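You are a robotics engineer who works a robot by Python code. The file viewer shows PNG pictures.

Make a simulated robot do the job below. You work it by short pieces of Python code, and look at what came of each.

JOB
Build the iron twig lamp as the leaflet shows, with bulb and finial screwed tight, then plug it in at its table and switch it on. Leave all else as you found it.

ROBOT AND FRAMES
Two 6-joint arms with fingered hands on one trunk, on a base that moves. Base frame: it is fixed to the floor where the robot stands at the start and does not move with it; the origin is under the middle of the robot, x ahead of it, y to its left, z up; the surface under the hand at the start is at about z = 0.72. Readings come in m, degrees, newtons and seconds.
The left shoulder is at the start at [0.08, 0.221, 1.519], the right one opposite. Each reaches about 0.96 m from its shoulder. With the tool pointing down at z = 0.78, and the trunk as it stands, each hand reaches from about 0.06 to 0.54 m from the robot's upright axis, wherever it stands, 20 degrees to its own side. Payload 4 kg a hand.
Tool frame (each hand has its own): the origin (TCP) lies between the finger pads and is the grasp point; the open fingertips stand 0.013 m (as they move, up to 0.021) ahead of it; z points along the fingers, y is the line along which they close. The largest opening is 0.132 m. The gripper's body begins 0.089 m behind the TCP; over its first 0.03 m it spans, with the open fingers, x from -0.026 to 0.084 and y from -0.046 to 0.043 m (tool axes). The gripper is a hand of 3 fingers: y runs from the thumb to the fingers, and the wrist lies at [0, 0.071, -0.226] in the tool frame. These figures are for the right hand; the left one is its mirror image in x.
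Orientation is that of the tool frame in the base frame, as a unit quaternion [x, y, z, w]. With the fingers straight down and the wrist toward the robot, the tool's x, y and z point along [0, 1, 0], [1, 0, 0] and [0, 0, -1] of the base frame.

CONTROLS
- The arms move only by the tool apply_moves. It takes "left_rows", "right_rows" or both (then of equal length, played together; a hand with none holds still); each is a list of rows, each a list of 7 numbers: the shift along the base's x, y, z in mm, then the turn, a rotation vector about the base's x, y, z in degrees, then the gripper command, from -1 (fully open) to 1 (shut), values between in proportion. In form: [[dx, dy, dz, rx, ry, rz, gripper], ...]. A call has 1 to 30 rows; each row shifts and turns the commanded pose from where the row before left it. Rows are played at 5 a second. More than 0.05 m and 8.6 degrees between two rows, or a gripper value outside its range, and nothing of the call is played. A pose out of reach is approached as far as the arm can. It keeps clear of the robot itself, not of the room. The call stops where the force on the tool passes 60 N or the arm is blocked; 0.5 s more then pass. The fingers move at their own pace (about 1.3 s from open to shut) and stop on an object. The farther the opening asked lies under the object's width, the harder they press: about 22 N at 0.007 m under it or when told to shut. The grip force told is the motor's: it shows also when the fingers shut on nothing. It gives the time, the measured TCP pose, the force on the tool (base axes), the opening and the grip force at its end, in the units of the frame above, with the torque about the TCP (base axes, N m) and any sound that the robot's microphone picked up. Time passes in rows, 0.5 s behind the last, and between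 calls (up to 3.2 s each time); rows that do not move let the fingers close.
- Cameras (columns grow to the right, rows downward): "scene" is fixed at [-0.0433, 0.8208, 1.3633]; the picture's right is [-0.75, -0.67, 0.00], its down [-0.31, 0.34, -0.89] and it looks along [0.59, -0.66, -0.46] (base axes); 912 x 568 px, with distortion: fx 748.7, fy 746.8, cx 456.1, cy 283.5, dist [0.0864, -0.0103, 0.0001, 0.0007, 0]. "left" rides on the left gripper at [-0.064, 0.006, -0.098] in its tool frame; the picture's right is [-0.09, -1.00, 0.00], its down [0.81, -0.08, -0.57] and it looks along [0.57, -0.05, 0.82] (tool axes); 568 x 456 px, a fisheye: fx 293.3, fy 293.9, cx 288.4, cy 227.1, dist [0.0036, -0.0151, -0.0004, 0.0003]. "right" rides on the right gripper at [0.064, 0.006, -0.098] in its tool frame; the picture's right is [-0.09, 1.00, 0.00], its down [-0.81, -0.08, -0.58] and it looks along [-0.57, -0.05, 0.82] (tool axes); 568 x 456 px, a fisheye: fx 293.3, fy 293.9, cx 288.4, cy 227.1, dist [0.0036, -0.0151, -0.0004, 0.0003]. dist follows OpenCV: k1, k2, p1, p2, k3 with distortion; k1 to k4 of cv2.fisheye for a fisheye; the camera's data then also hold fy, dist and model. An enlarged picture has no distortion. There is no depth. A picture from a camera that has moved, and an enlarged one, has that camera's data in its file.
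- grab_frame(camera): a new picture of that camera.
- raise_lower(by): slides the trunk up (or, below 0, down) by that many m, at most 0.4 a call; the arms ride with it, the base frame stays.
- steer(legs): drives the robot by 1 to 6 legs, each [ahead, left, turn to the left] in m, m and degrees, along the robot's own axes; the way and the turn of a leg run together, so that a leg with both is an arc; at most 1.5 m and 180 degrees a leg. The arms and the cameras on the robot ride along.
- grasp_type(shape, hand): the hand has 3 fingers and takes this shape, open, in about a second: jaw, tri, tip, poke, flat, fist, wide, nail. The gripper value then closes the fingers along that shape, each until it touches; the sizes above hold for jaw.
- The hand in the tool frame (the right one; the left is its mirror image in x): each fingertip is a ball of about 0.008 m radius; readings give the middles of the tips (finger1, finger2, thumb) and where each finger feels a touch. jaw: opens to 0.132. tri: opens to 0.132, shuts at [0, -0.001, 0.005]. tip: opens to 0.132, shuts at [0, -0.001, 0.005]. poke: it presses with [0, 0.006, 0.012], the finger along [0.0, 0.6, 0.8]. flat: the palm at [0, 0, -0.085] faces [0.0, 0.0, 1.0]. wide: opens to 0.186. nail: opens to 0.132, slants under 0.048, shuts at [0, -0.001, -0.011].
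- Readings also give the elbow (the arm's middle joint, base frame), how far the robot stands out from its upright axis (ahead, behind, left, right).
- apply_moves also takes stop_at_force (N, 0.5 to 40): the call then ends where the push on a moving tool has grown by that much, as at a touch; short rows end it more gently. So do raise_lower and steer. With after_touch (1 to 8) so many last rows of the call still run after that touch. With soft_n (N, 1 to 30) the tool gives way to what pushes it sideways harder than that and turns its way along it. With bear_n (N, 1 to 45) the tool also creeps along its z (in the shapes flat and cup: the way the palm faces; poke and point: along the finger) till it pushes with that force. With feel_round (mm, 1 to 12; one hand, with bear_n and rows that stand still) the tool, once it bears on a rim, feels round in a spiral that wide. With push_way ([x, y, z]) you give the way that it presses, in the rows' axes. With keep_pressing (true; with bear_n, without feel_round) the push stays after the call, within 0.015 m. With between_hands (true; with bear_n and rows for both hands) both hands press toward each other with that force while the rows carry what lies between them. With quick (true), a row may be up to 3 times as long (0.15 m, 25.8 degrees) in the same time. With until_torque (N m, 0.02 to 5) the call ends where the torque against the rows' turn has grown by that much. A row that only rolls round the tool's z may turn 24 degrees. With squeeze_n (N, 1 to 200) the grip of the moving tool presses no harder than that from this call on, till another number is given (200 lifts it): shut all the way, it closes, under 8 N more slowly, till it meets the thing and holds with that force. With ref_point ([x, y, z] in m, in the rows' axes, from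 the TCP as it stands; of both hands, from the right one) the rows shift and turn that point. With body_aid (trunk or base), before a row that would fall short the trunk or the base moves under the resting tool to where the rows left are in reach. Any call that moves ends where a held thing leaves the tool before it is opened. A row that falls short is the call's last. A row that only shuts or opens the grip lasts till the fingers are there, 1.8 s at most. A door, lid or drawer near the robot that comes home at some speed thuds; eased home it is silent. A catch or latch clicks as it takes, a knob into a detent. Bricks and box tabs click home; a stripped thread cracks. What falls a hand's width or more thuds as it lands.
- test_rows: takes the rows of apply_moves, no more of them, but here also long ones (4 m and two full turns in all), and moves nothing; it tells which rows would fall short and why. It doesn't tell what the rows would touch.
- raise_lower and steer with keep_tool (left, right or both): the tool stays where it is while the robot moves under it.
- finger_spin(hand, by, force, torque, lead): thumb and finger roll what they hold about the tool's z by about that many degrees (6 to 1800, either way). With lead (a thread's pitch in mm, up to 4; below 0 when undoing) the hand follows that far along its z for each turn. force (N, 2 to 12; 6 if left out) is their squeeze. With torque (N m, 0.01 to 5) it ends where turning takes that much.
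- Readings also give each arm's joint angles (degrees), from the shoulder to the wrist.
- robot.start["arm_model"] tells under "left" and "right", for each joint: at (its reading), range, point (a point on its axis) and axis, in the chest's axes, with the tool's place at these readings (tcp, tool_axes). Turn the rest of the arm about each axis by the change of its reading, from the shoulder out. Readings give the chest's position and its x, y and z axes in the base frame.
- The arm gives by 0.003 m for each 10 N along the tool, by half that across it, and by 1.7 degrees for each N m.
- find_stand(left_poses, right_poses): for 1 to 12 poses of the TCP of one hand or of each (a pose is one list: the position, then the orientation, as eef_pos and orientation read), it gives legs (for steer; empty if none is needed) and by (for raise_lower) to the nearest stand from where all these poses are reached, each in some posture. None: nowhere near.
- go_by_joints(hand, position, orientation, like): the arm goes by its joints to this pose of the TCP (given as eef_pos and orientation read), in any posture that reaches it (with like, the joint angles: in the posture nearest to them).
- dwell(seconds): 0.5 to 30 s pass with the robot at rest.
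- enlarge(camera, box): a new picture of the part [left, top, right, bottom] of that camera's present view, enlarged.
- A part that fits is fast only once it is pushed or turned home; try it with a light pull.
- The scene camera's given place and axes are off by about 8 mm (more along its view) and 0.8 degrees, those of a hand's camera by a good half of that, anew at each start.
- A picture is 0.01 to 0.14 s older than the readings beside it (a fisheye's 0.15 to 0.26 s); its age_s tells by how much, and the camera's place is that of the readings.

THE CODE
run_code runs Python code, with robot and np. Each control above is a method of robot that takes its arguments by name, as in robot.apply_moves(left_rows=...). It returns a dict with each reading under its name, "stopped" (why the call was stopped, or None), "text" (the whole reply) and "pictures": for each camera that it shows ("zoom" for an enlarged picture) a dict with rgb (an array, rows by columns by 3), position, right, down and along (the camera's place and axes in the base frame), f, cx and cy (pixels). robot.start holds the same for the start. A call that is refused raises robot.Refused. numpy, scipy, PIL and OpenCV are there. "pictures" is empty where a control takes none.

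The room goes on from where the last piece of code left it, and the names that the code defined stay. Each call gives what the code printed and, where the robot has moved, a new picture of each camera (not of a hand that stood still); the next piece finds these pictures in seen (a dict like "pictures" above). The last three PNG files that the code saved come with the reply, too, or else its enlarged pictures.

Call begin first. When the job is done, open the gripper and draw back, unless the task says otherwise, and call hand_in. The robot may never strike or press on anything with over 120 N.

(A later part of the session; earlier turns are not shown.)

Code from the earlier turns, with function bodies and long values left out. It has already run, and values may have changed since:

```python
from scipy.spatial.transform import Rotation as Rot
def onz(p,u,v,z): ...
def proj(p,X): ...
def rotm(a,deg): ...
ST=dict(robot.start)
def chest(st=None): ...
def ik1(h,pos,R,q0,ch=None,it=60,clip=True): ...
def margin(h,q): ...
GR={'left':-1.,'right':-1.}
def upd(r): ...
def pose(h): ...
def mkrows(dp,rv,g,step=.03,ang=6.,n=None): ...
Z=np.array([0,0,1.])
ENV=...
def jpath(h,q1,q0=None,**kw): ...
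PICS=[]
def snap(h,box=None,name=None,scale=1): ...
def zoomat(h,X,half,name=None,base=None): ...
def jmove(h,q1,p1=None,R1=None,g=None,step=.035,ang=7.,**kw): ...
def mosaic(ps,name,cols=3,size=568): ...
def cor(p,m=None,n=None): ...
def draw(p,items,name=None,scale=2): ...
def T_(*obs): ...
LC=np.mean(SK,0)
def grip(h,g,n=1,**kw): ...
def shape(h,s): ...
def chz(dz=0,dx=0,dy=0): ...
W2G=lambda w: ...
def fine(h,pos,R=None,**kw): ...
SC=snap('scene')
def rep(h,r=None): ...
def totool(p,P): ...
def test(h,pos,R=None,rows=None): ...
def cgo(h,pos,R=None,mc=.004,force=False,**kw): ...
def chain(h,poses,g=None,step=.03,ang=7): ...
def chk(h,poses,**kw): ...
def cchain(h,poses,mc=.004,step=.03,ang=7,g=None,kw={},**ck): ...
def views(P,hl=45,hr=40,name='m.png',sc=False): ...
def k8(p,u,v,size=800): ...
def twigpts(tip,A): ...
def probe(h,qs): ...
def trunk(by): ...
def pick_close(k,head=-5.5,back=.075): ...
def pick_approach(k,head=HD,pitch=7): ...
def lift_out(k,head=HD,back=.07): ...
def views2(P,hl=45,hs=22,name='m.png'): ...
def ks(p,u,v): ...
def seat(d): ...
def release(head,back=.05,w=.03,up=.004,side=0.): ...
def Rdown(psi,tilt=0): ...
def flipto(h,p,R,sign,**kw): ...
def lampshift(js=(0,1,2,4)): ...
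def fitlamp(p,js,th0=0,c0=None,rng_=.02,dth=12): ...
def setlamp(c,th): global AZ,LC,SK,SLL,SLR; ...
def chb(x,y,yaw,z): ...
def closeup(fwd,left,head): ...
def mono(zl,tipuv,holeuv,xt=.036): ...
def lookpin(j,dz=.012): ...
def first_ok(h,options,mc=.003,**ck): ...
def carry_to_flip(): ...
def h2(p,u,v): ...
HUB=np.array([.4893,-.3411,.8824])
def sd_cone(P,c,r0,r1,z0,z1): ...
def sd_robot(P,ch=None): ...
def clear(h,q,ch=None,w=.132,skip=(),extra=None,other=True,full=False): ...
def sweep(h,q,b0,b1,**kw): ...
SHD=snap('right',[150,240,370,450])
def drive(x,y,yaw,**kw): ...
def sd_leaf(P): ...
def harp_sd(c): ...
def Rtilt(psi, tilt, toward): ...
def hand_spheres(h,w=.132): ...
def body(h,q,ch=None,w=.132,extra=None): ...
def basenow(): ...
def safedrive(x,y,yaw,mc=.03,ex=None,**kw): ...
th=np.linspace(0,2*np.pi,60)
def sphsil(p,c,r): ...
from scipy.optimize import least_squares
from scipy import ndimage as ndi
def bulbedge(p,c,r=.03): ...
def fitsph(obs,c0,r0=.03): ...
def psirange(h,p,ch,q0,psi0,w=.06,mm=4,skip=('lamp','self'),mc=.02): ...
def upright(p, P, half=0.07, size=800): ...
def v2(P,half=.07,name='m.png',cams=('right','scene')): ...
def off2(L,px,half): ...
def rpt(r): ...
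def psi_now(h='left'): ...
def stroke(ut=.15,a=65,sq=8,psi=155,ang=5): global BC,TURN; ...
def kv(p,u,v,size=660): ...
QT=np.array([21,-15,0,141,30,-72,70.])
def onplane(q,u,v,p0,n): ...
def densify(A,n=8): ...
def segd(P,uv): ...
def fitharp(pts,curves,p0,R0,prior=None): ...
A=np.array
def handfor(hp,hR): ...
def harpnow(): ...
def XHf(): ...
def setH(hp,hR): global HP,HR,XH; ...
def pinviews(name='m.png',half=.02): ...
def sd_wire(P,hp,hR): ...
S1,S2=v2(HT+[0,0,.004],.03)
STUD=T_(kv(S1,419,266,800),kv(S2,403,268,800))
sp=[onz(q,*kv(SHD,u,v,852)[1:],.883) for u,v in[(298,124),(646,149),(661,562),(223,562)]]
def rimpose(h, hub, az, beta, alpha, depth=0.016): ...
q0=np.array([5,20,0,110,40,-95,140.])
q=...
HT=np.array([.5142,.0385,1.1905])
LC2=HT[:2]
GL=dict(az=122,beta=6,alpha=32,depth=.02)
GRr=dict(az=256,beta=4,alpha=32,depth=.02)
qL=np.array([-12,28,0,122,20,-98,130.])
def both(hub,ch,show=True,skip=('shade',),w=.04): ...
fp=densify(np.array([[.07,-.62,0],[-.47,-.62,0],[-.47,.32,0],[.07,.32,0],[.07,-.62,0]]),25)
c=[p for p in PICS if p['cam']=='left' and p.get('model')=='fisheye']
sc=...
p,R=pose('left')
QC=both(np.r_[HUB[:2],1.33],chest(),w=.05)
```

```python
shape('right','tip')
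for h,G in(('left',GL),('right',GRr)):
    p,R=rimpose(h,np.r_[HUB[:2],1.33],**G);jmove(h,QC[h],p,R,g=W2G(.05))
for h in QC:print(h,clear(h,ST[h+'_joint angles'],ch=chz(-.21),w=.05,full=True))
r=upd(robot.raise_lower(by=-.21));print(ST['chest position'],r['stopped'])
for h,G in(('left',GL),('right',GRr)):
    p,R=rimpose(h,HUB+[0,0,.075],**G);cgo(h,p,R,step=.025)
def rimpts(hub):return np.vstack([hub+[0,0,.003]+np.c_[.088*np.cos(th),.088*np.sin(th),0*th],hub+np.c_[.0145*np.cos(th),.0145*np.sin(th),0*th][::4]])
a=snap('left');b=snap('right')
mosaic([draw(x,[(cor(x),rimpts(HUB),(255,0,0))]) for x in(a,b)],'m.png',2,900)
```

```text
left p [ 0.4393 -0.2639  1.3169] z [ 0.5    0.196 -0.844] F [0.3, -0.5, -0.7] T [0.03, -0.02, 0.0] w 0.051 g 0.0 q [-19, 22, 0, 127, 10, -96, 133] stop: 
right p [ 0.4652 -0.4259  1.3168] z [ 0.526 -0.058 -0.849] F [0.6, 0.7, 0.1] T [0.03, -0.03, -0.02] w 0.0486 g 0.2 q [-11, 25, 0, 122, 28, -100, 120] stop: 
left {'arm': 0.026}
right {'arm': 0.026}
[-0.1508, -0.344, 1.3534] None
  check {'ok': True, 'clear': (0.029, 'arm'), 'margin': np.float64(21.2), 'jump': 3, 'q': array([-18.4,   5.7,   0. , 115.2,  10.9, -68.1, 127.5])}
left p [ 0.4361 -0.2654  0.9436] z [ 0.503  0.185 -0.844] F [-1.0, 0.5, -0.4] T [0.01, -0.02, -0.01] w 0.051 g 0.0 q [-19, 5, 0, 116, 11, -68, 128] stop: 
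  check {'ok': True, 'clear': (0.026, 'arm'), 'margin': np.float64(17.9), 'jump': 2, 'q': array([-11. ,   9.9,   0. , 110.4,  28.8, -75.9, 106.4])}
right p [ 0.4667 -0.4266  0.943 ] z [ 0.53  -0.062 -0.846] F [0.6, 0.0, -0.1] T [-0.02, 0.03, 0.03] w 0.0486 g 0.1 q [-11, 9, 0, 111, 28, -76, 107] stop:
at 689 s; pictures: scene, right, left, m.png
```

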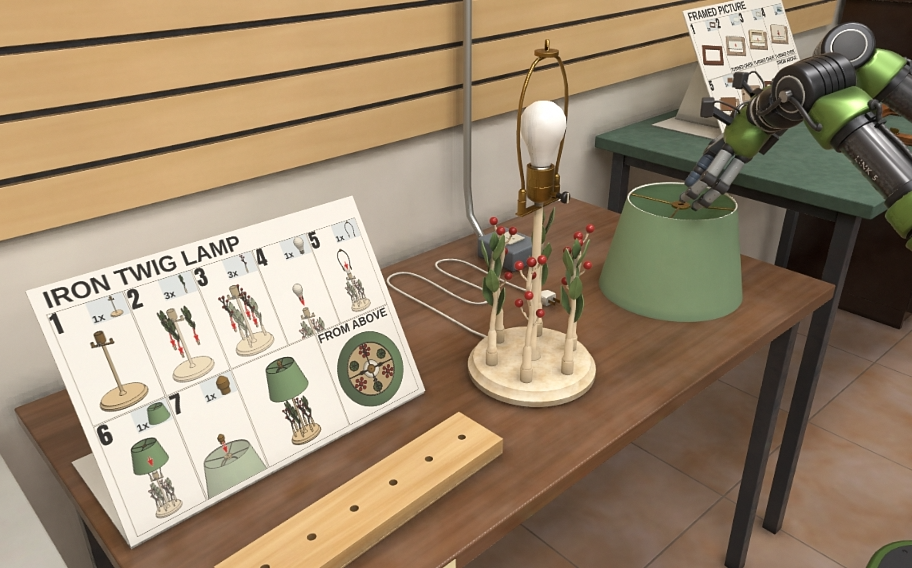

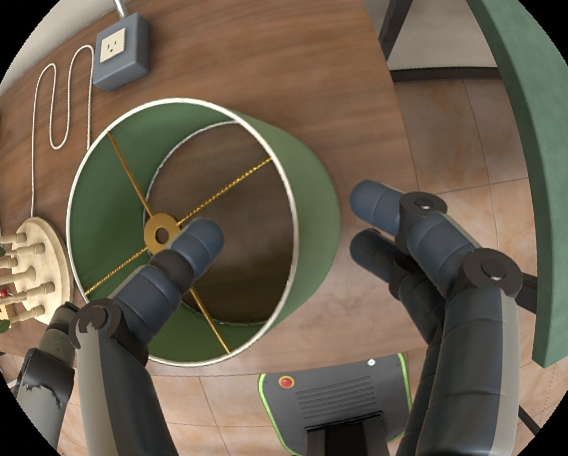

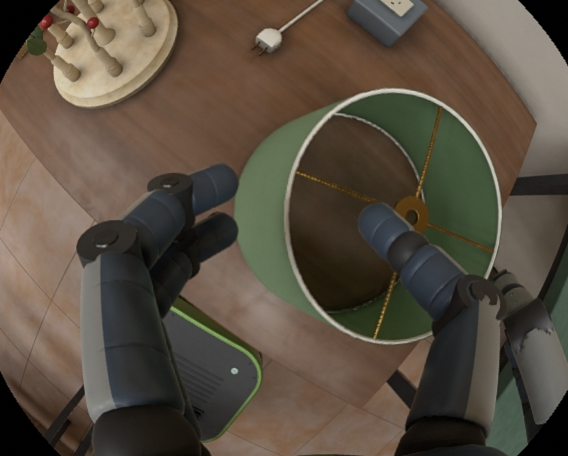

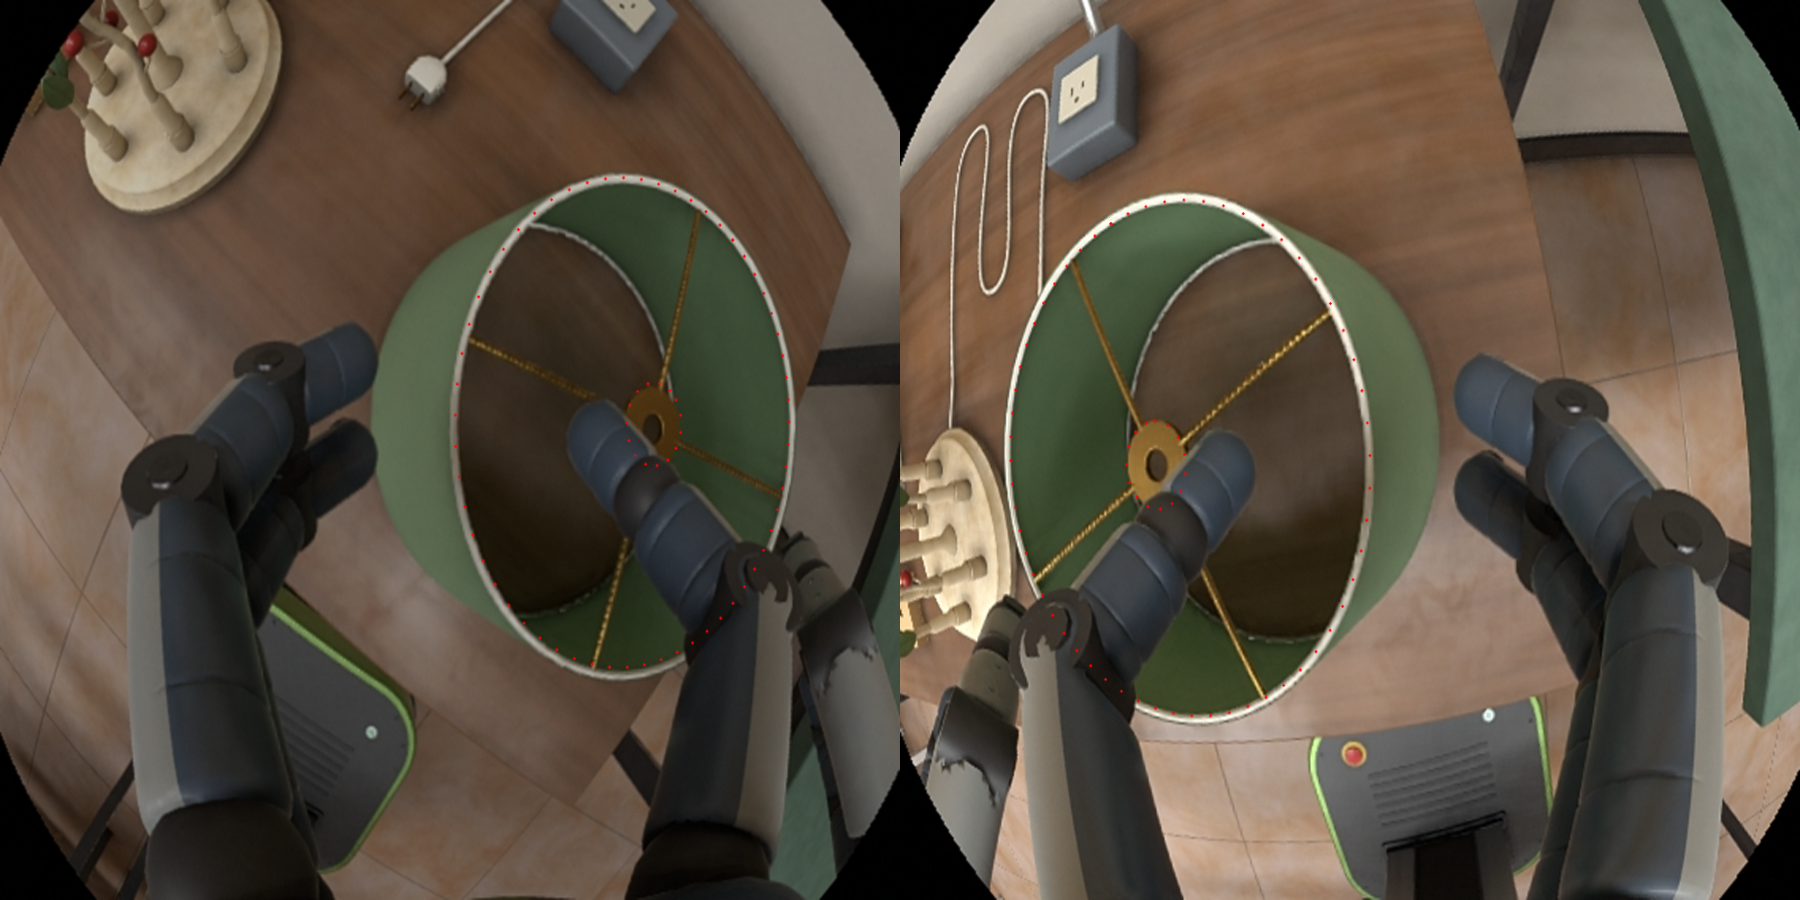

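```python
def both_rel(dp,rv=(0,0,0),gl=None,gr=None,step=.02,ang=3,**kw):
    L=mkrows(np.array(dp,float),np.array(rv,float),GR['left'] if gl is None else gl,step,ang,None);Rr=mkrows(np.array(dp,float),np.array(rv,float),GR['right'] if gr is None else gr,step,ang,None)
    for i in range(0,len(L),30):
        r=upd(robot.apply_moves(left_rows=L[i:i+30],right_rows=Rr[i:i+30],**kw))
        if r['stopped']:break
    GR['left']=L[-1][6];GR['right']=Rr[-1][6];rep('left');rep('right');return r
for h,G in(('left',GL),('right',GRr)):
    grip(h,W2G(.036),1)
    p,R=rimpose(h,HUB+[.0005,0,.035],**G);cgo(h,p,R,step=.02,skip=('shade',))
    p,R=rimpose(h,HUB+[.0005,0,0],**G);fine(h,p,R,step=.008,stop_at_force=3)
a=snap('left');b=snap('right')
mosaic([draw(x,[(cor(x),rimpts(HUB),(255,0,0))]) for x in(a,b)],'m.png',2,900)
```

```text
check {'ok': True, 'clear': (0.027, 'arm'), 'margin': np.float64(32.0), 'jump': 1, 'q': array([-18.3,   3.7,   0. , 110.5,  11.6, -61.6, 125.9])}
left p [ 0.4407 -0.264   0.9033] z [ 0.505  0.186 -0.843] F [0.2, 0.2, 0.3] T [0.0, 0.0, 0.0] w 0.0345 g 0.0 q [-18, 3, 0, 111, 12, -61, 126] stop: 
left p [ 0.4392 -0.264   0.8695] z [ 0.5    0.197 -0.844] F [0.7, -0.3, 0.7] T [-0.01, -0.01, 0.01] w 0.0345 g 0.1 q [-19, 2, 0, 107, 11, -56, 125] stop: 
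  check {'ok': True, 'clear': (0.038, 'arm'), 'margin': np.float64(37.4), 'jump': 1, 'q': array([-11. ,   7.8,   0. , 106. ,  29.8, -70.2, 103. ])}
right p [ 0.4656 -0.4302  0.9049] z [ 0.53  -0.062 -0.846] F [-0.2, 0.3, -0.8] T [-0.01, -0.02, -0.01] w 0.0358 g 0.0 q [-11, 7, 0, 107, 30, -70, 103] stop: 
right p [ 0.4642 -0.4309  0.8681] z [ 0.531 -0.058 -0.845] F [-0.1, -0.1, 0.0] T [0.0, -0.01, 0.01] w 0.0358 g 0.0 q [-11, 6, 0, 103, 31, -66, 99] stop:
at 697 s; pictures: scene, right, left, m.png
```

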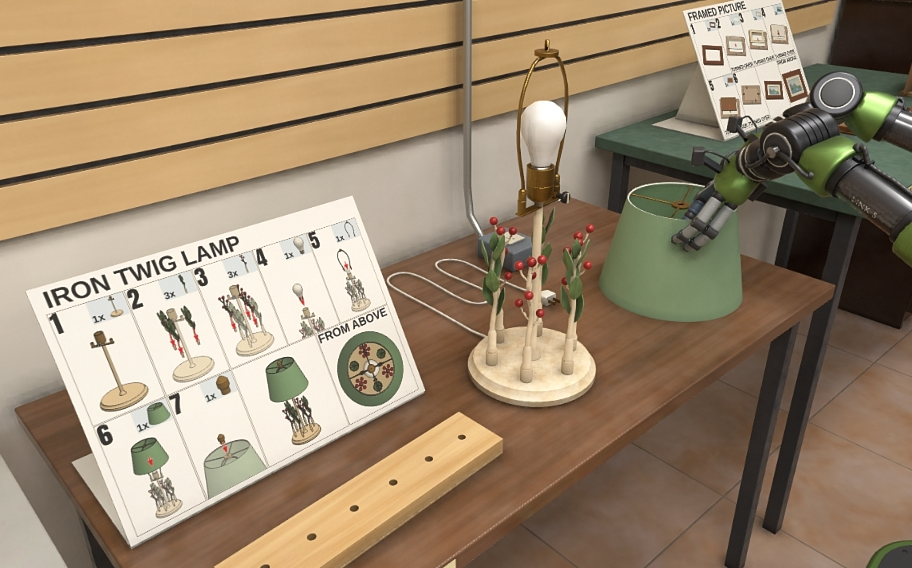

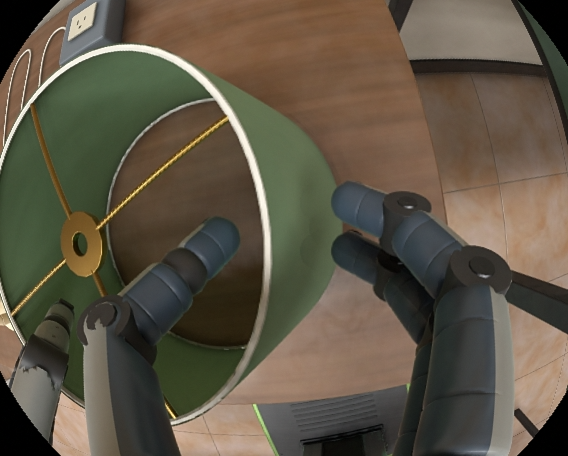

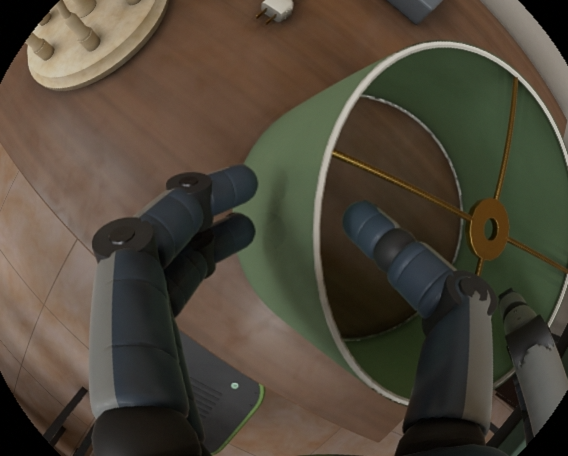

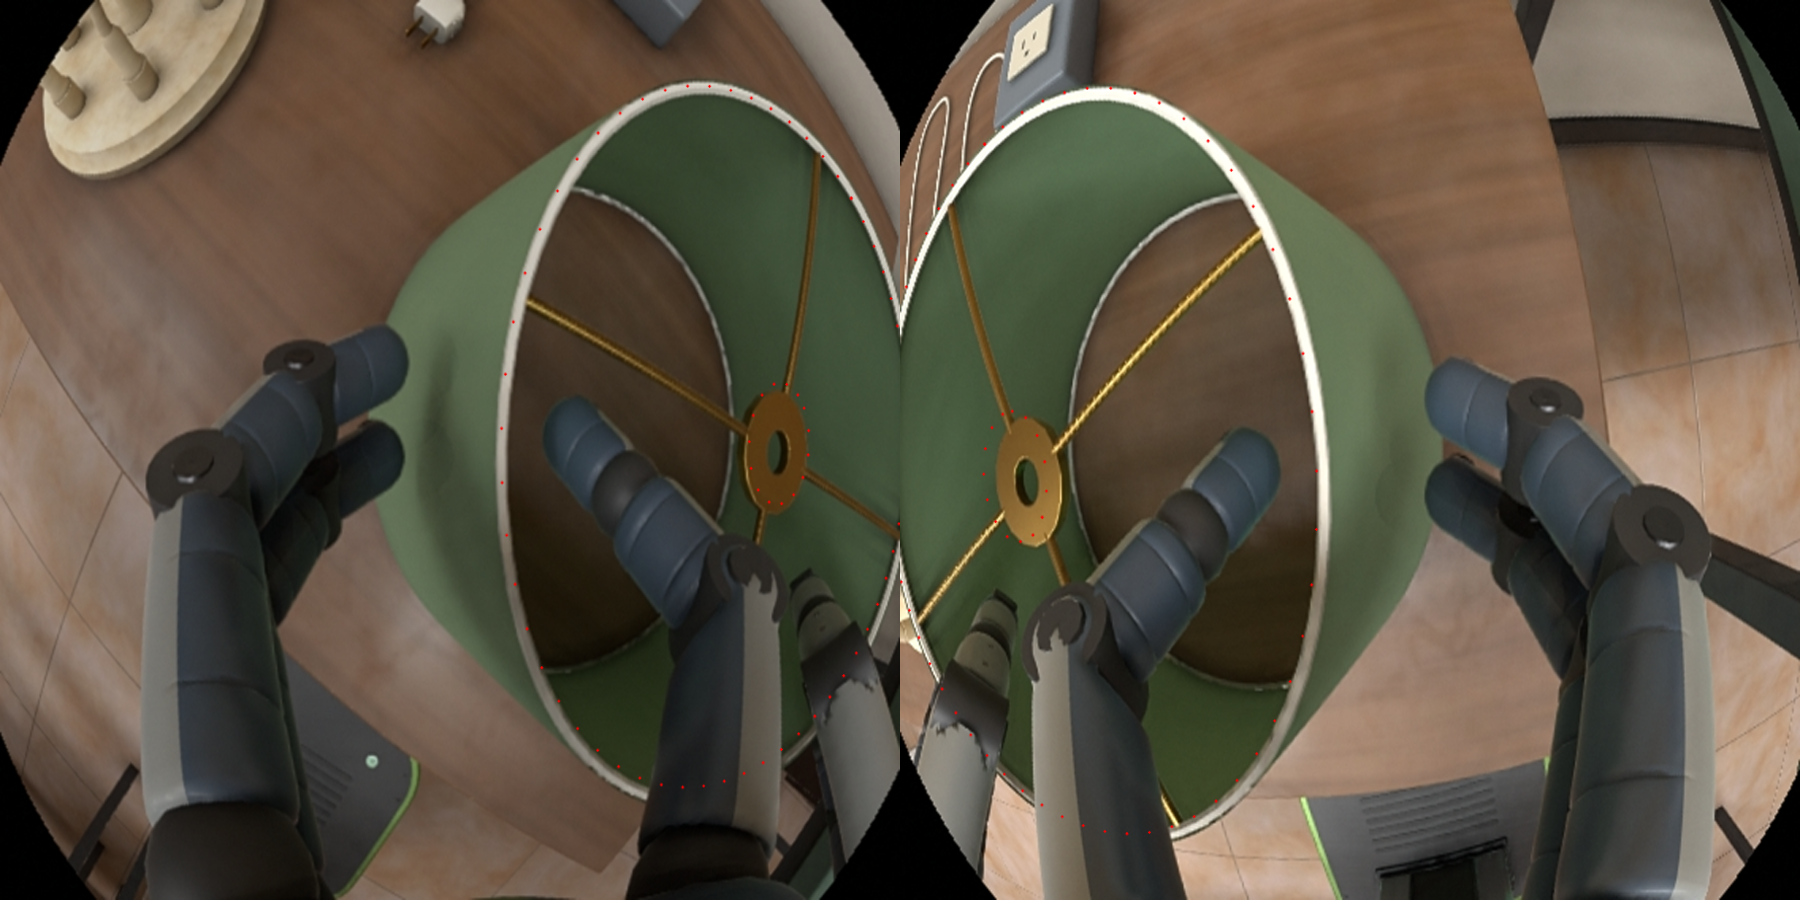

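```python
r=upd(robot.apply_moves(left_rows=[[0,0,0,0,0,0,1]]*3,right_rows=[[0,0,0,0,0,0,1]]*3,squeeze_n=12));GR['left']=GR['right']=1.
rep('left');rep('right');print(ST['left_fingertips'],ST['right_fingertips'])
r=upd(robot.dwell(seconds=.8));F0L=A(ST['left_mean force']);F0R=A(ST['right_mean force']);print(F0L,F0R)
```

```text
left p [ 0.4392 -0.2642  0.8694] z [ 0.502  0.198 -0.842] F [0.5, 0.7, 1.1] T [0.0, 0.0, 0.01] w 0.0024 g 8.2 q [-19, 2, 0, 107, 11, -56, 126] stop: 
    > left_touch: [[-0.0099, -0.0004, 0.0057], [0.0118, 0.0037, 0.0062], [-0.0013, -0.0023, 0.0015]]
right p [ 0.4641 -0.4308  0.8678] z [ 0.531 -0.06  -0.845] F [-0.6, -1.1, 0.4] T [-0.02, 0.0, -0.02] w 0.0024 g 7.9 q [-11, 6, 0, 103, 31, -66, 99] stop: 
    > right_touch: [[0.0102, -0.0003, 0.0055], [-0.0128, 0.004, 0.0052], [0.0005, -0.0026, 0.0022]]
[[-0.0122, 0.0055, 0.0047], [0.0119, 0.0105, 0.0042], [0.0003, -0.0048, 0.0023]] [[0.0118, 0.006, 0.0051], [-0.0125, 0.01, 0.0039], [0.0, -0.005, 0.0021]]
[ 0.09  0.21 -0.19] [-0.06  0.04  0.2 ]
at 700 s; pictures: scene, right, left
```

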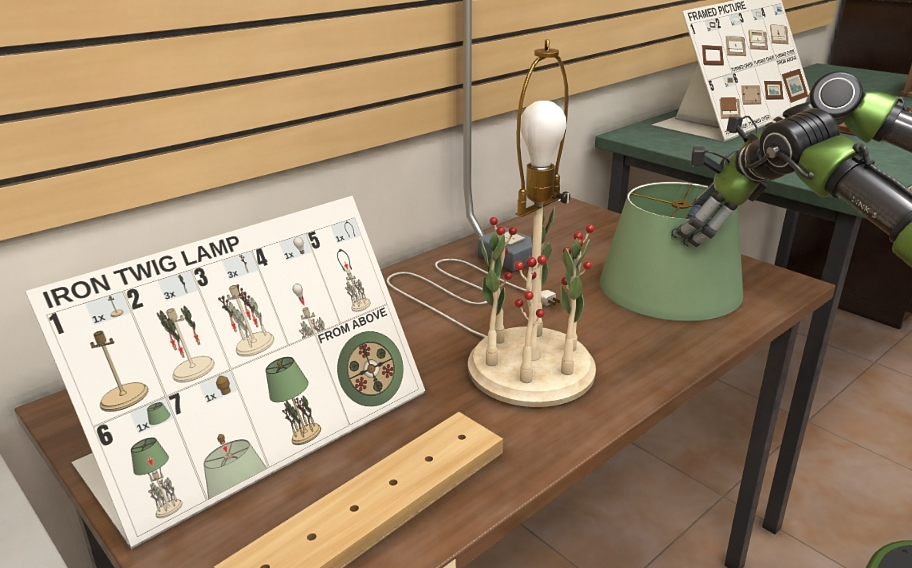

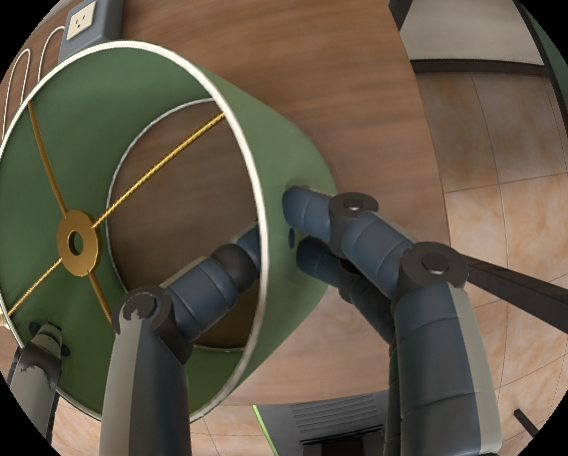

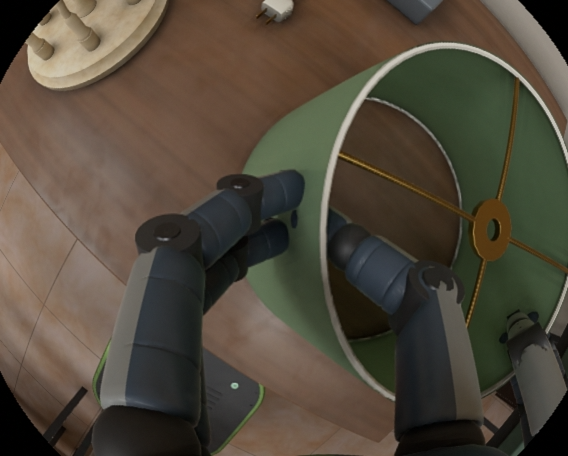

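```python
both_rel([0,0,.015],step=.003,squeeze_n=10)
r=upd(robot.dwell(seconds=1));print(A(ST['left_mean force'])-F0L,A(ST['right_mean force'])-F0R)
hub=HUB+[0,0,.015]
bot=lambda hub:hub+[0,0,-.1624]+np.c_[.122*np.cos(th),.122*np.sin(th),0*th]
z=zoomat('scene',hub-[0,0,.08],95,None,cor(SC));draw(z,[(cor(z),np.vstack([rimpts(hub),bot(hub)]),(255,0,0))],'m.png',1.5)
```

```text
left p [ 0.4398 -0.2659  0.8818] z [ 0.5    0.197 -0.844] F [0.0, 1.6, -0.4] T [-0.01, 0.01, 0.0] w 0.0002 g 10.4 q [-19, 2, 0, 109, 11, -58, 126] stop: 
    > left_touch: [[-0.0102, -0.0001, 0.0059], [0.0123, 0.0033, 0.006], [-0.0006, -0.0021, 0.0022]]
right p [ 0.4643 -0.4315  0.8829] z [ 0.531 -0.06  -0.845] F [-0.5, -1.0, -0.8] T [0.0, 0.03, -0.01] w 0.0019 g 10.0 q [-11, 6, 0, 105, 31, -68, 101] stop: 
    > right_touch: [[0.01, -0.0003, 0.005], [-0.0117, 0.0033, 0.0054], [-0.0003, -0.0021, 0.0016]]
[-0.3  -0.17 -0.28] [ 0.18 -0.19 -0.91]
at 703 s; pictures: scene, right, left, m.png
```

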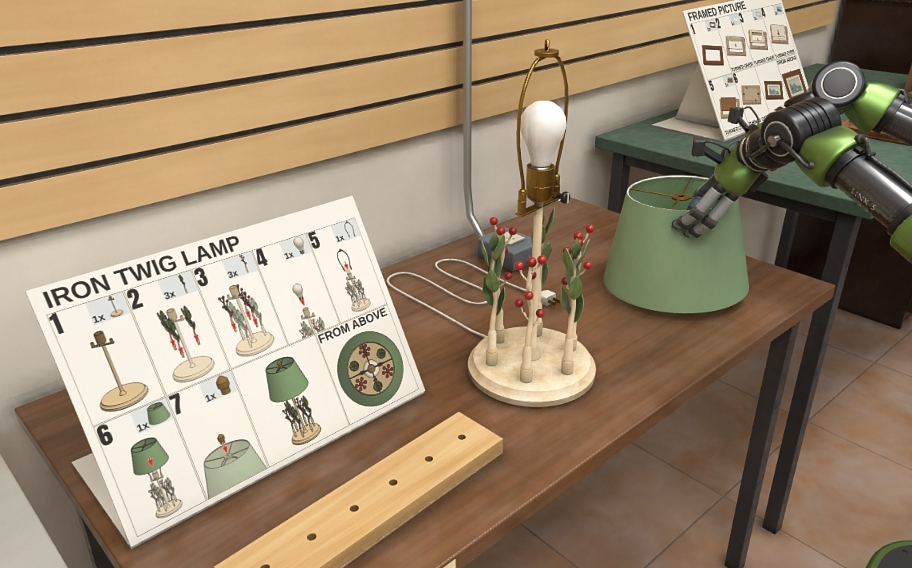

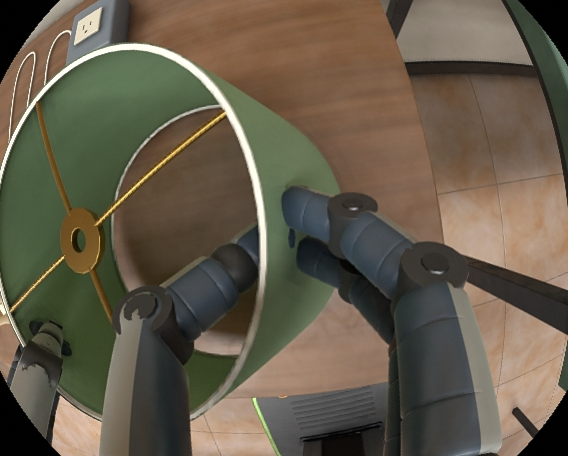

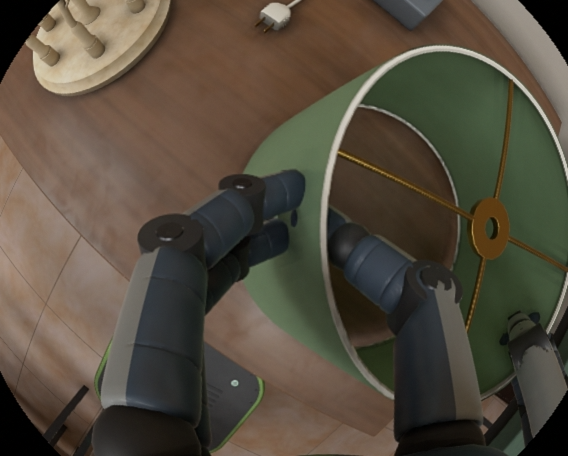

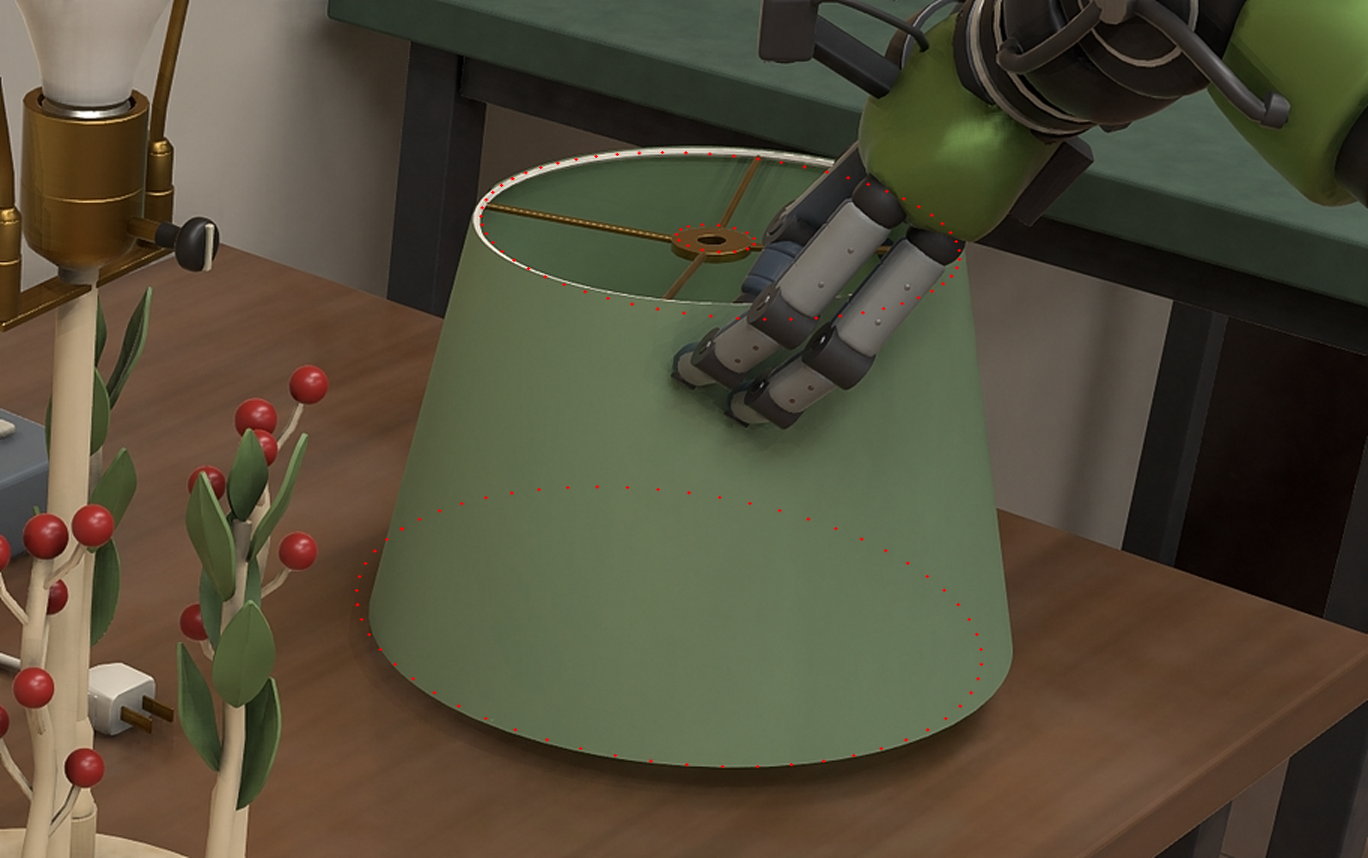

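```python
def rimpix(p):
    im=p['rgb'].astype(float);mn=im.min(2);mx=im.max(2)
    m=(mn>125)&((mx-mn)<38)
    return m
def fitshade(hub,Rs,ps=None,tol=9,name=None):
    ps=ps or [snap('left'),snap('right')];obs=[];tt=np.linspace(0,2*np.pi,120,endpoint=False)
    for it in range(2):
        obs=[]
        for p in ps:
            q=cor(p);C=np.c_[.088*np.cos(tt),.088*np.sin(tt),0*tt+.002]@Rs.T+hub;uv=proj(q,C);g=ndi.gaussian_filter(p['rgb'].astype(float).min(2),.7);E=[]
            for i in range(len(tt)):
                t=uv[(i+1)%len(tt)]-uv[i-1];n=A([-t[1],t[0]])/np.linalg.norm(t);s=np.linspace(-tol-5,tol+5,141);P=uv[i]+s[:,None]*n
                if P[:,0].min()<8 or P[:,0].max()>560 or P[:,1].min()<2 or P[:,1].max()>440:continue
                v=ndi.map_coordinates(g,[P[:,1],P[:,0]],order=1);k=np.argmax(v)
                if v[k]>125 and 15<k<125 and v[max(0,k-30):k].min()<v[k]*.62 and v[k:k+30].min()<v[k]*.62:
                    w=np.clip(v-v[k]*.7,0,None)*(np.abs(s-s[k])<5);E.append(uv[i]+n*(w@s)/w.sum())
            obs.append((q,A(E)))
        def res(x):
            R=Rot.from_rotvec([x[3],x[4],0]).as_matrix()@Rs;c=hub+x[:3];o=[]
            for q,E in obs:
                uv=proj(q,np.c_[x[5]*np.cos(np.r_[tt,0]),x[5]*np.sin(np.r_[tt,0]),np.zeros(121)+.002]@R.T+c);o+=[segd(uv,e) for e in E]
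            return np.r_[o,(x[5]-.088)*2000]
        s=least_squares(res,[0,0,0,0,0,.088],x_scale=[.001]*3+[.01,.01,.001],loss='soft_l1');x=s.x
        hub=hub+x[:3];Rs=Rot.from_rotvec([x[3],x[4],0]).as_matrix()@Rs
    print('hub',hub.round(4),'tilt x,y deg',np.degrees(Rs[:2,2]).round(1),'r',x[5].round(4),[len(E) for _,E in obs],'res',np.median(np.abs(s.fun)).round(2))
    if name:mosaic([draw(p,[(cor(p),(rimpts(np.zeros(3))-[0,0,.001])@Rs.T+hub,(255,0,0))]) for p in ps],name,2,900)
    return hub,Rs
SH,SR=fitshade(hub,rotm([0,1,0],3),tol=12)
both_rel([0,0,.02],step=.005)
SH,SR=fitshade(SH+[0,0,.02],SR)
upd(robot.dwell(seconds=4));SH,SR=fitshade(SH,SR)
upd(robot.dwell(seconds=4));SH,SR=fitshade(SH,SR,name='m.png')
```

```text
hub [ 0.4907 -0.3434  0.9008] tilt x,y deg [3.5 0.2] r 0.0887 [48, 46] res 0.16
left p [ 0.4397 -0.2635  0.9021] z [ 0.5    0.197 -0.844] F [-0.3, -0.8, -0.2] T [-0.01, 0.04, 0.0] w 0.0 g 9.3 q [-19, 3, 0, 111, 11, -62, 127] stop: 
    > left_touch: [[-0.0114, 0.003, 0.0055], [0.0122, 0.0052, 0.0052], [0.0003, 0.0007, 0.0008]]
right p [ 0.4641 -0.4312  0.9041] z [ 0.531 -0.058 -0.845] F [0.3, 0.2, -1.3] T [-0.04, 0.01, -0.02] w 0.0022 g 9.6 q [-11, 7, 0, 107, 30, -71, 103] stop: 
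    > right_touch: [[0.0108, 0.0034, 0.0052], [-0.0118, 0.0064, 0.0047], [0.0016, 0.0009, 0.0012]]
hub [ 0.4911 -0.343   0.9196] tilt x,y deg [4.5 1.6] r 0.0892 [50, 50] res 0.1
hub [ 0.4905 -0.3431  0.9203] tilt x,y deg [4.4 1.6] r 0.0885 [47, 49] res 0.14
hub [ 0.4906 -0.343   0.9202] tilt x,y deg [4.5 1.6] r 0.0885 [47, 49] res 0.15
at 712 s; pictures: scene, right, left, m.png
```

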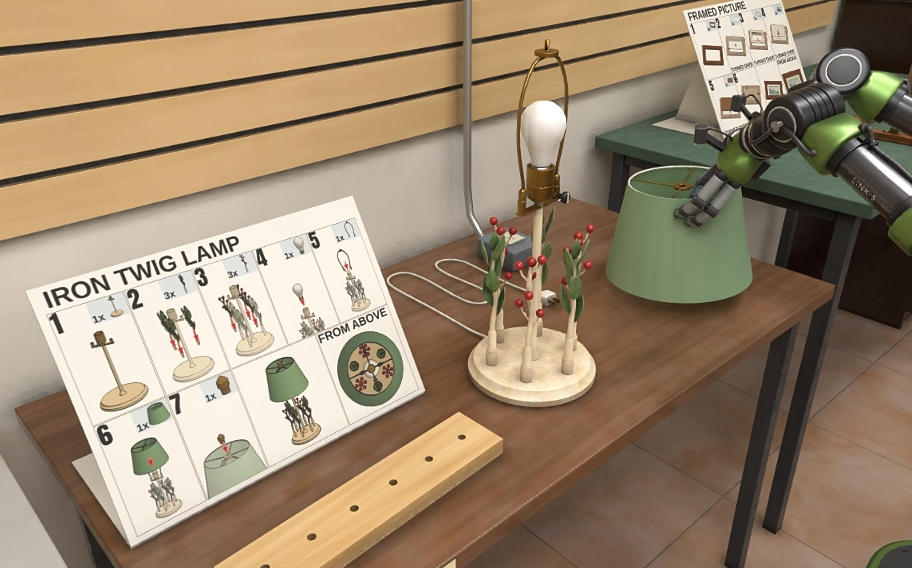

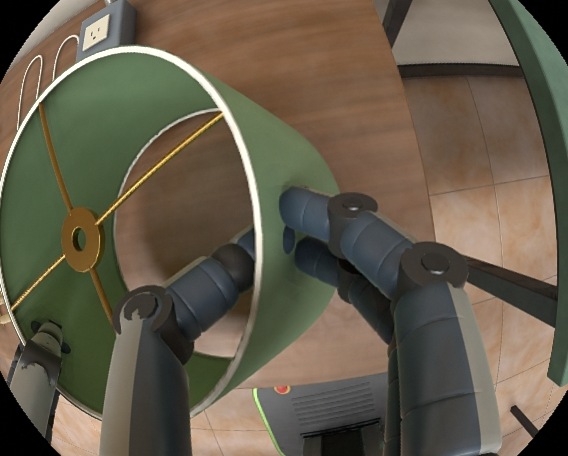

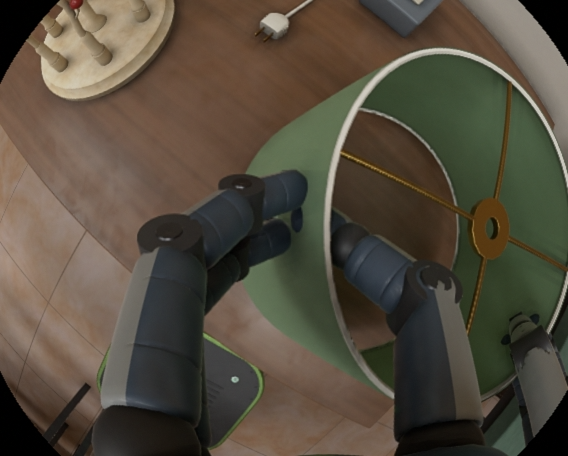

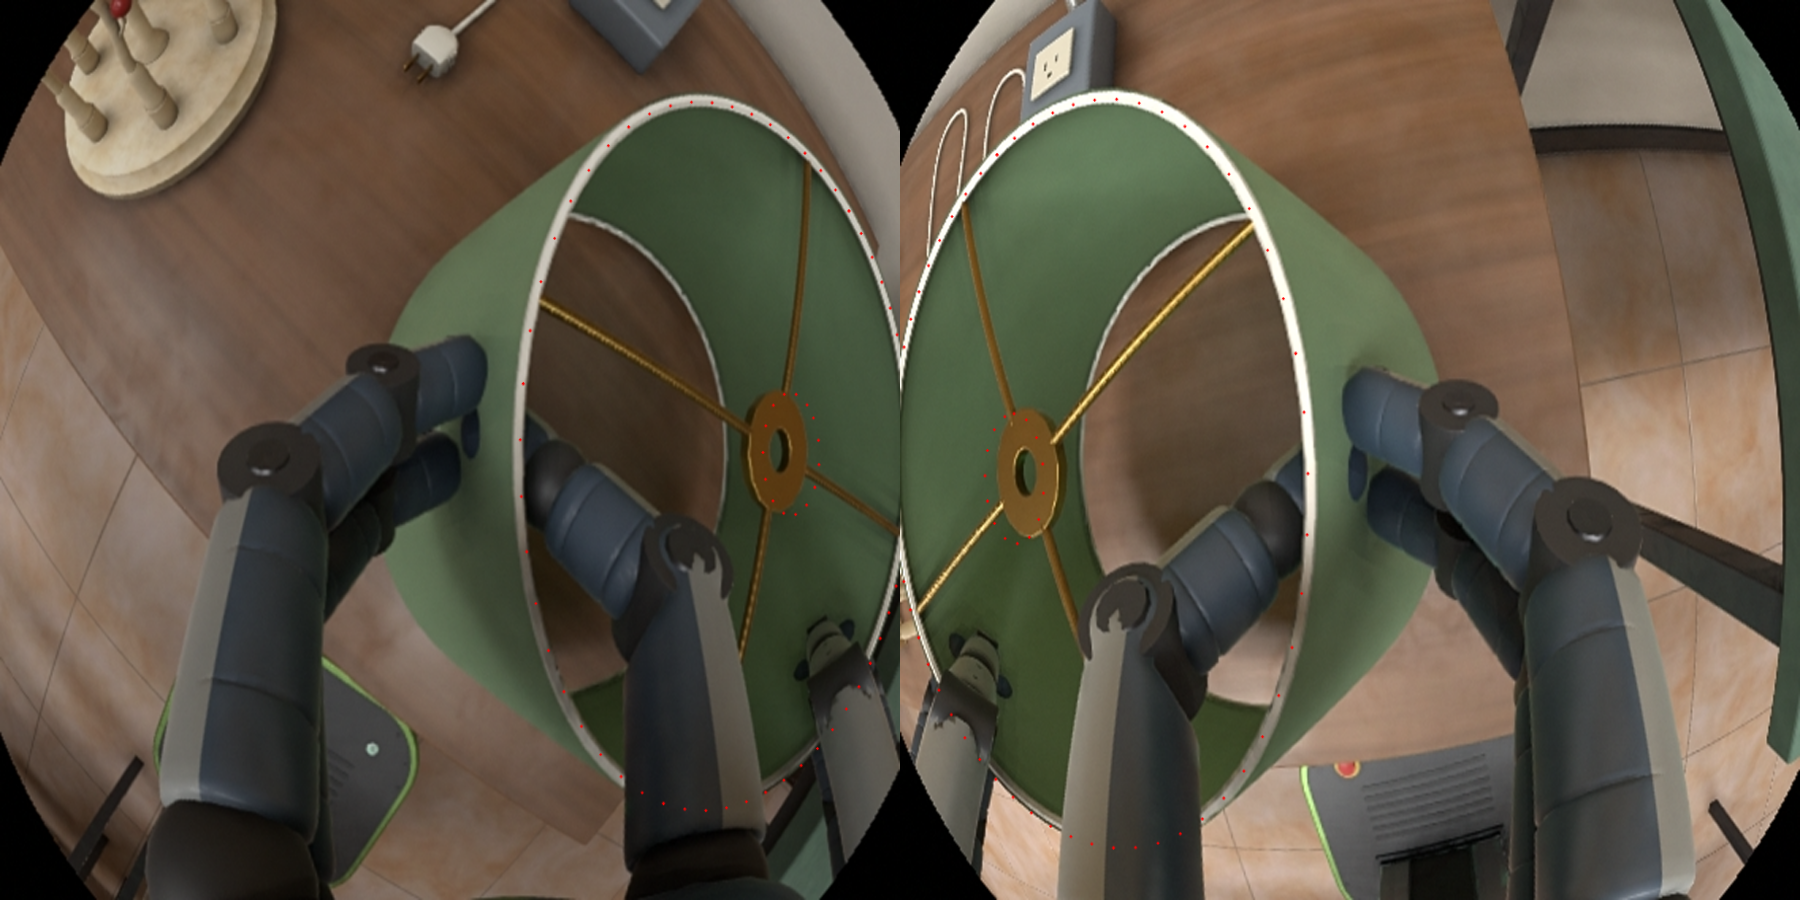

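```python
def level(SH,SR):
    rv=np.degrees(np.cross(SR[:,2],Z));both_rel([0,0,0],rv,ang=1,ref_point=[float(x) for x in SH-pose('right')[0]]);return np.eye(3)
both_rel([0,0,.03],step=.01);SH=SH+[0,0,.03]
SR=level(SH,SR);SH,SR=fitshade(SH,SR)
print(ST['trunk travel left (down, up)'])
r=upd(robot.raise_lower(by=.225));print(ST['chest position'],r['stopped'],ST['trunk travel left (down, up)']);rep('left');rep('right')
SH,SR=fitshade(SH+[0,0,.225],SR)
dz=1.40-SH[2];rows=mkrows(A([0,0,dz]),np.zeros(3),1.,.015,3,None)
print(robot.test_rows(left_rows=rows,right_rows=rows)['text'])
```

```text
left p [ 0.4405 -0.2649  0.9327] z [ 0.5    0.197 -0.844] F [1.9, -0.2, -1.4] T [0.03, 0.0, 0.03] w 0.0002 g 10.2 q [-19, 5, 0, 114, 10, -67, 128] stop: 
    > left_touch: [[-0.0114, 0.0017, 0.0049], [0.0121, 0.0056, 0.0055], [-0.0007, -0.0004, 0.0008]]
right p [ 0.465  -0.4305  0.934 ] z [ 0.531 -0.06  -0.845] F [0.8, 0.8, -0.3] T [-0.06, 0.02, -0.02] w 0.0014 g 9.8 q [-11, 8, 0, 111, 29, -75, 105] stop: 
    > right_touch: [[0.011, 0.002, 0.0054], [-0.0123, 0.0061, 0.0053], [0.0002, 0.0001, 0.0009]]
left p [ 0.4404 -0.2643  0.9321] z [ 0.565  0.223 -0.794] F [-0.1, -0.9, -0.1] T [-0.01, 0.05, 0.06] w 0.0003 g 9.2 q [-20, 3, 0, 115, 7, -61, 127] stop: 
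    > left_touch: [[-0.0102, 0.0022, 0.0049], [0.012, 0.0072, 0.0054], [-0.001, 0.0013, 0.0005]]
right p [ 0.4655 -0.4309  0.9293] z [ 0.595 -0.042 -0.802] F [0.1, 0.2, -1.1] T [-0.02, 0.05, -0.03] w 0.0014 g 9.6 q [-10, 6, 0, 111, 31, -69, 102] stop: 
    > right_touch: [[0.011, 0.0029, 0.0046], [-0.0118, 0.0072, 0.0064], [0.0011, 0.0005, 0.0007]]
hub [ 0.4899 -0.3424  0.9509] tilt x,y deg [ 0.1 -0.2] r 0.089 [42, 51] res 0.27
[-0.605, 0.235]
[-0.1523, -0.3438, 1.5756] None [-0.83, 0.01]
left p [ 0.441  -0.2643  1.1564] z [ 0.565  0.223 -0.794] F [1.2, 0.1, -0.7] T [0.01, 0.01, 0.02] w 0.0003 g 9.8 q [-20, 3, 0, 115, 7, -61, 127] stop: 
    > left_touch: [[-0.0103, 0.002, 0.0048], [0.0125, 0.0062, 0.0065], [-0.0017, -0.0002, 0.0017]]
right p [ 0.4658 -0.4315  1.1531] z [ 0.595 -0.042 -0.802] F [-0.1, 0.0, 0.2] T [-0.06, 0.03, 0.02] w 0.0012 g 10.6 q [-10, 6, 0, 112, 31, -69, 102] stop: 
    > right_touch: [[0.01, 0.0024, 0.0062], [-0.0113, 0.0058, 0.0056], [0.001, 0.0001, 0.0015]]
hub [ 0.4895 -0.343   1.1737] tilt x,y deg [ 0.5 -1.2] r 0.0877 [51, 40] res 0.15
every row is in reach
left fingertips at the last pose, as now bent (base frame): [[0.45, -0.253, 1.385], [0.431, -0.259, 1.371], [0.446, -0.268, 1.381]]
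right fingertips at the last pose, as now bent (base frame): [[0.476, -0.438, 1.383], [0.457, -0.437, 1.369], [0.467, -0.426, 1.379]]
at 718 s; pictures: scene, right, left
```

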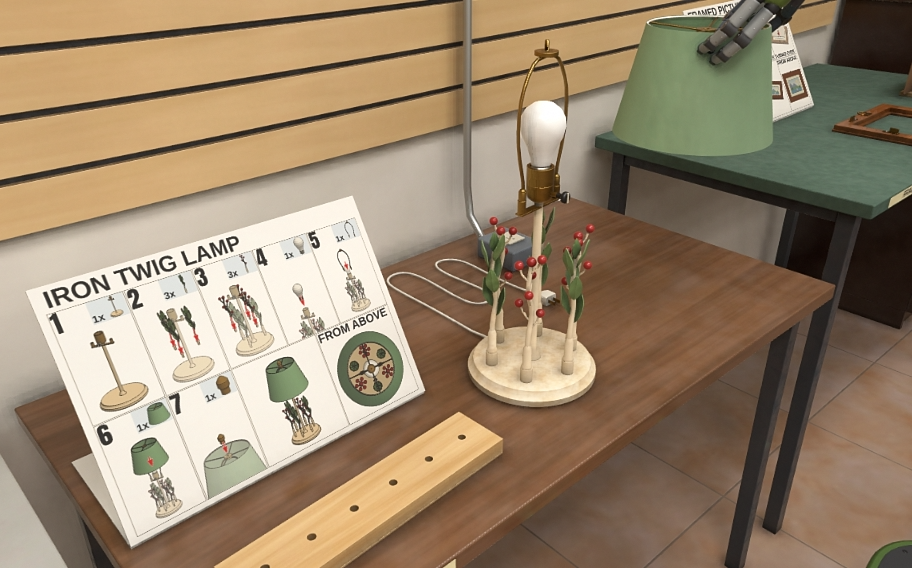

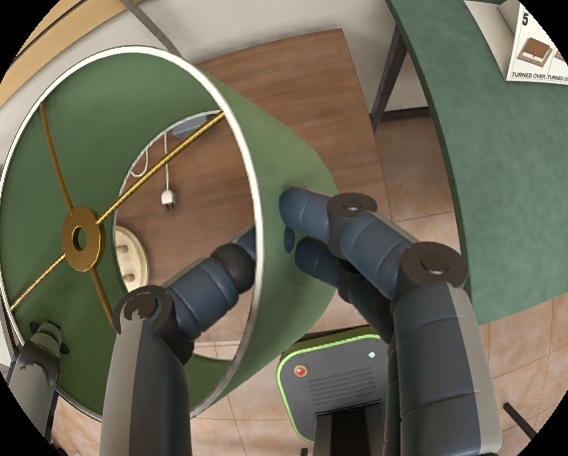

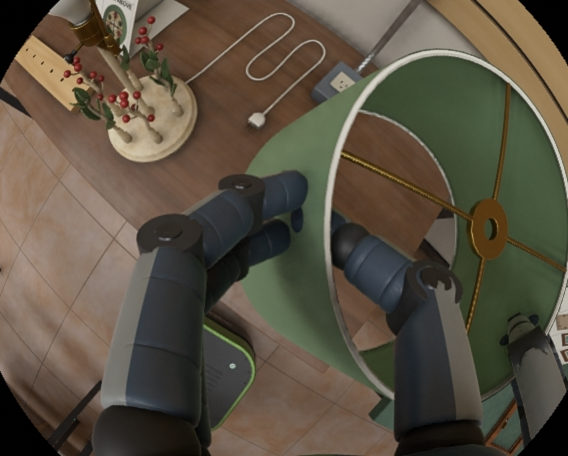

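```python
both_rel([0,0,dz],step=.015)
SH,SR=fitshade(SH+[0,0,dz],SR)
del ENV['shade']
b=basenow();safedrive(b[0]+.024,b[1]+.20,b[2]);b1=basenow()
SH,SR=fitshade(SH+[b1[0]-b[0],b1[1]-b[1],0],SR,tol=12)
z=snap('scene');draw(z,[(cor(z),bot(SH-[0,0,.003]),(255,0,0))],'m.png',1.5)
```

```text
left p [ 0.4435 -0.2646  1.3806] z [ 0.565  0.223 -0.794] F [0.7, -0.1, -0.6] T [0.03, 0.01, 0.04] w 0.0004 g 9.7 q [-20, 27, 0, 129, 6, -99, 131] stop: 
    > left_touch: [[-0.0108, 0.0008, 0.0055], [0.0122, 0.0051, 0.0063], [-0.0009, -0.0008, 0.0015]]
right p [ 0.466  -0.4316  1.3815] z [ 0.595 -0.042 -0.802] F [0.0, 0.2, -0.7] T [-0.05, 0.02, -0.01] w 0.0012 g 9.9 q [-10, 29, 0, 126, 30, -102, 120] stop: 
    > right_touch: [[0.0097, 0.0008, 0.0065], [-0.0119, 0.0051, 0.007], [0.0006, -0.001, 0.0022]]
hub [ 0.4905 -0.3441  1.4018] tilt x,y deg [1.9 0.1] r 0.0876 [49, 48] res 0.21
left (0.197, 'harp')
right (0.301, 'harp')
drive None [-0.131, -0.1406, -0.2] [-0.1275, -0.1417, 1.5761]
hub [ 0.5149 -0.142   1.3996] tilt x,y deg [2.6 0.8] r 0.0878 [50, 49] res 0.22
at 724 s; pictures: scene, right, left, m.png
```

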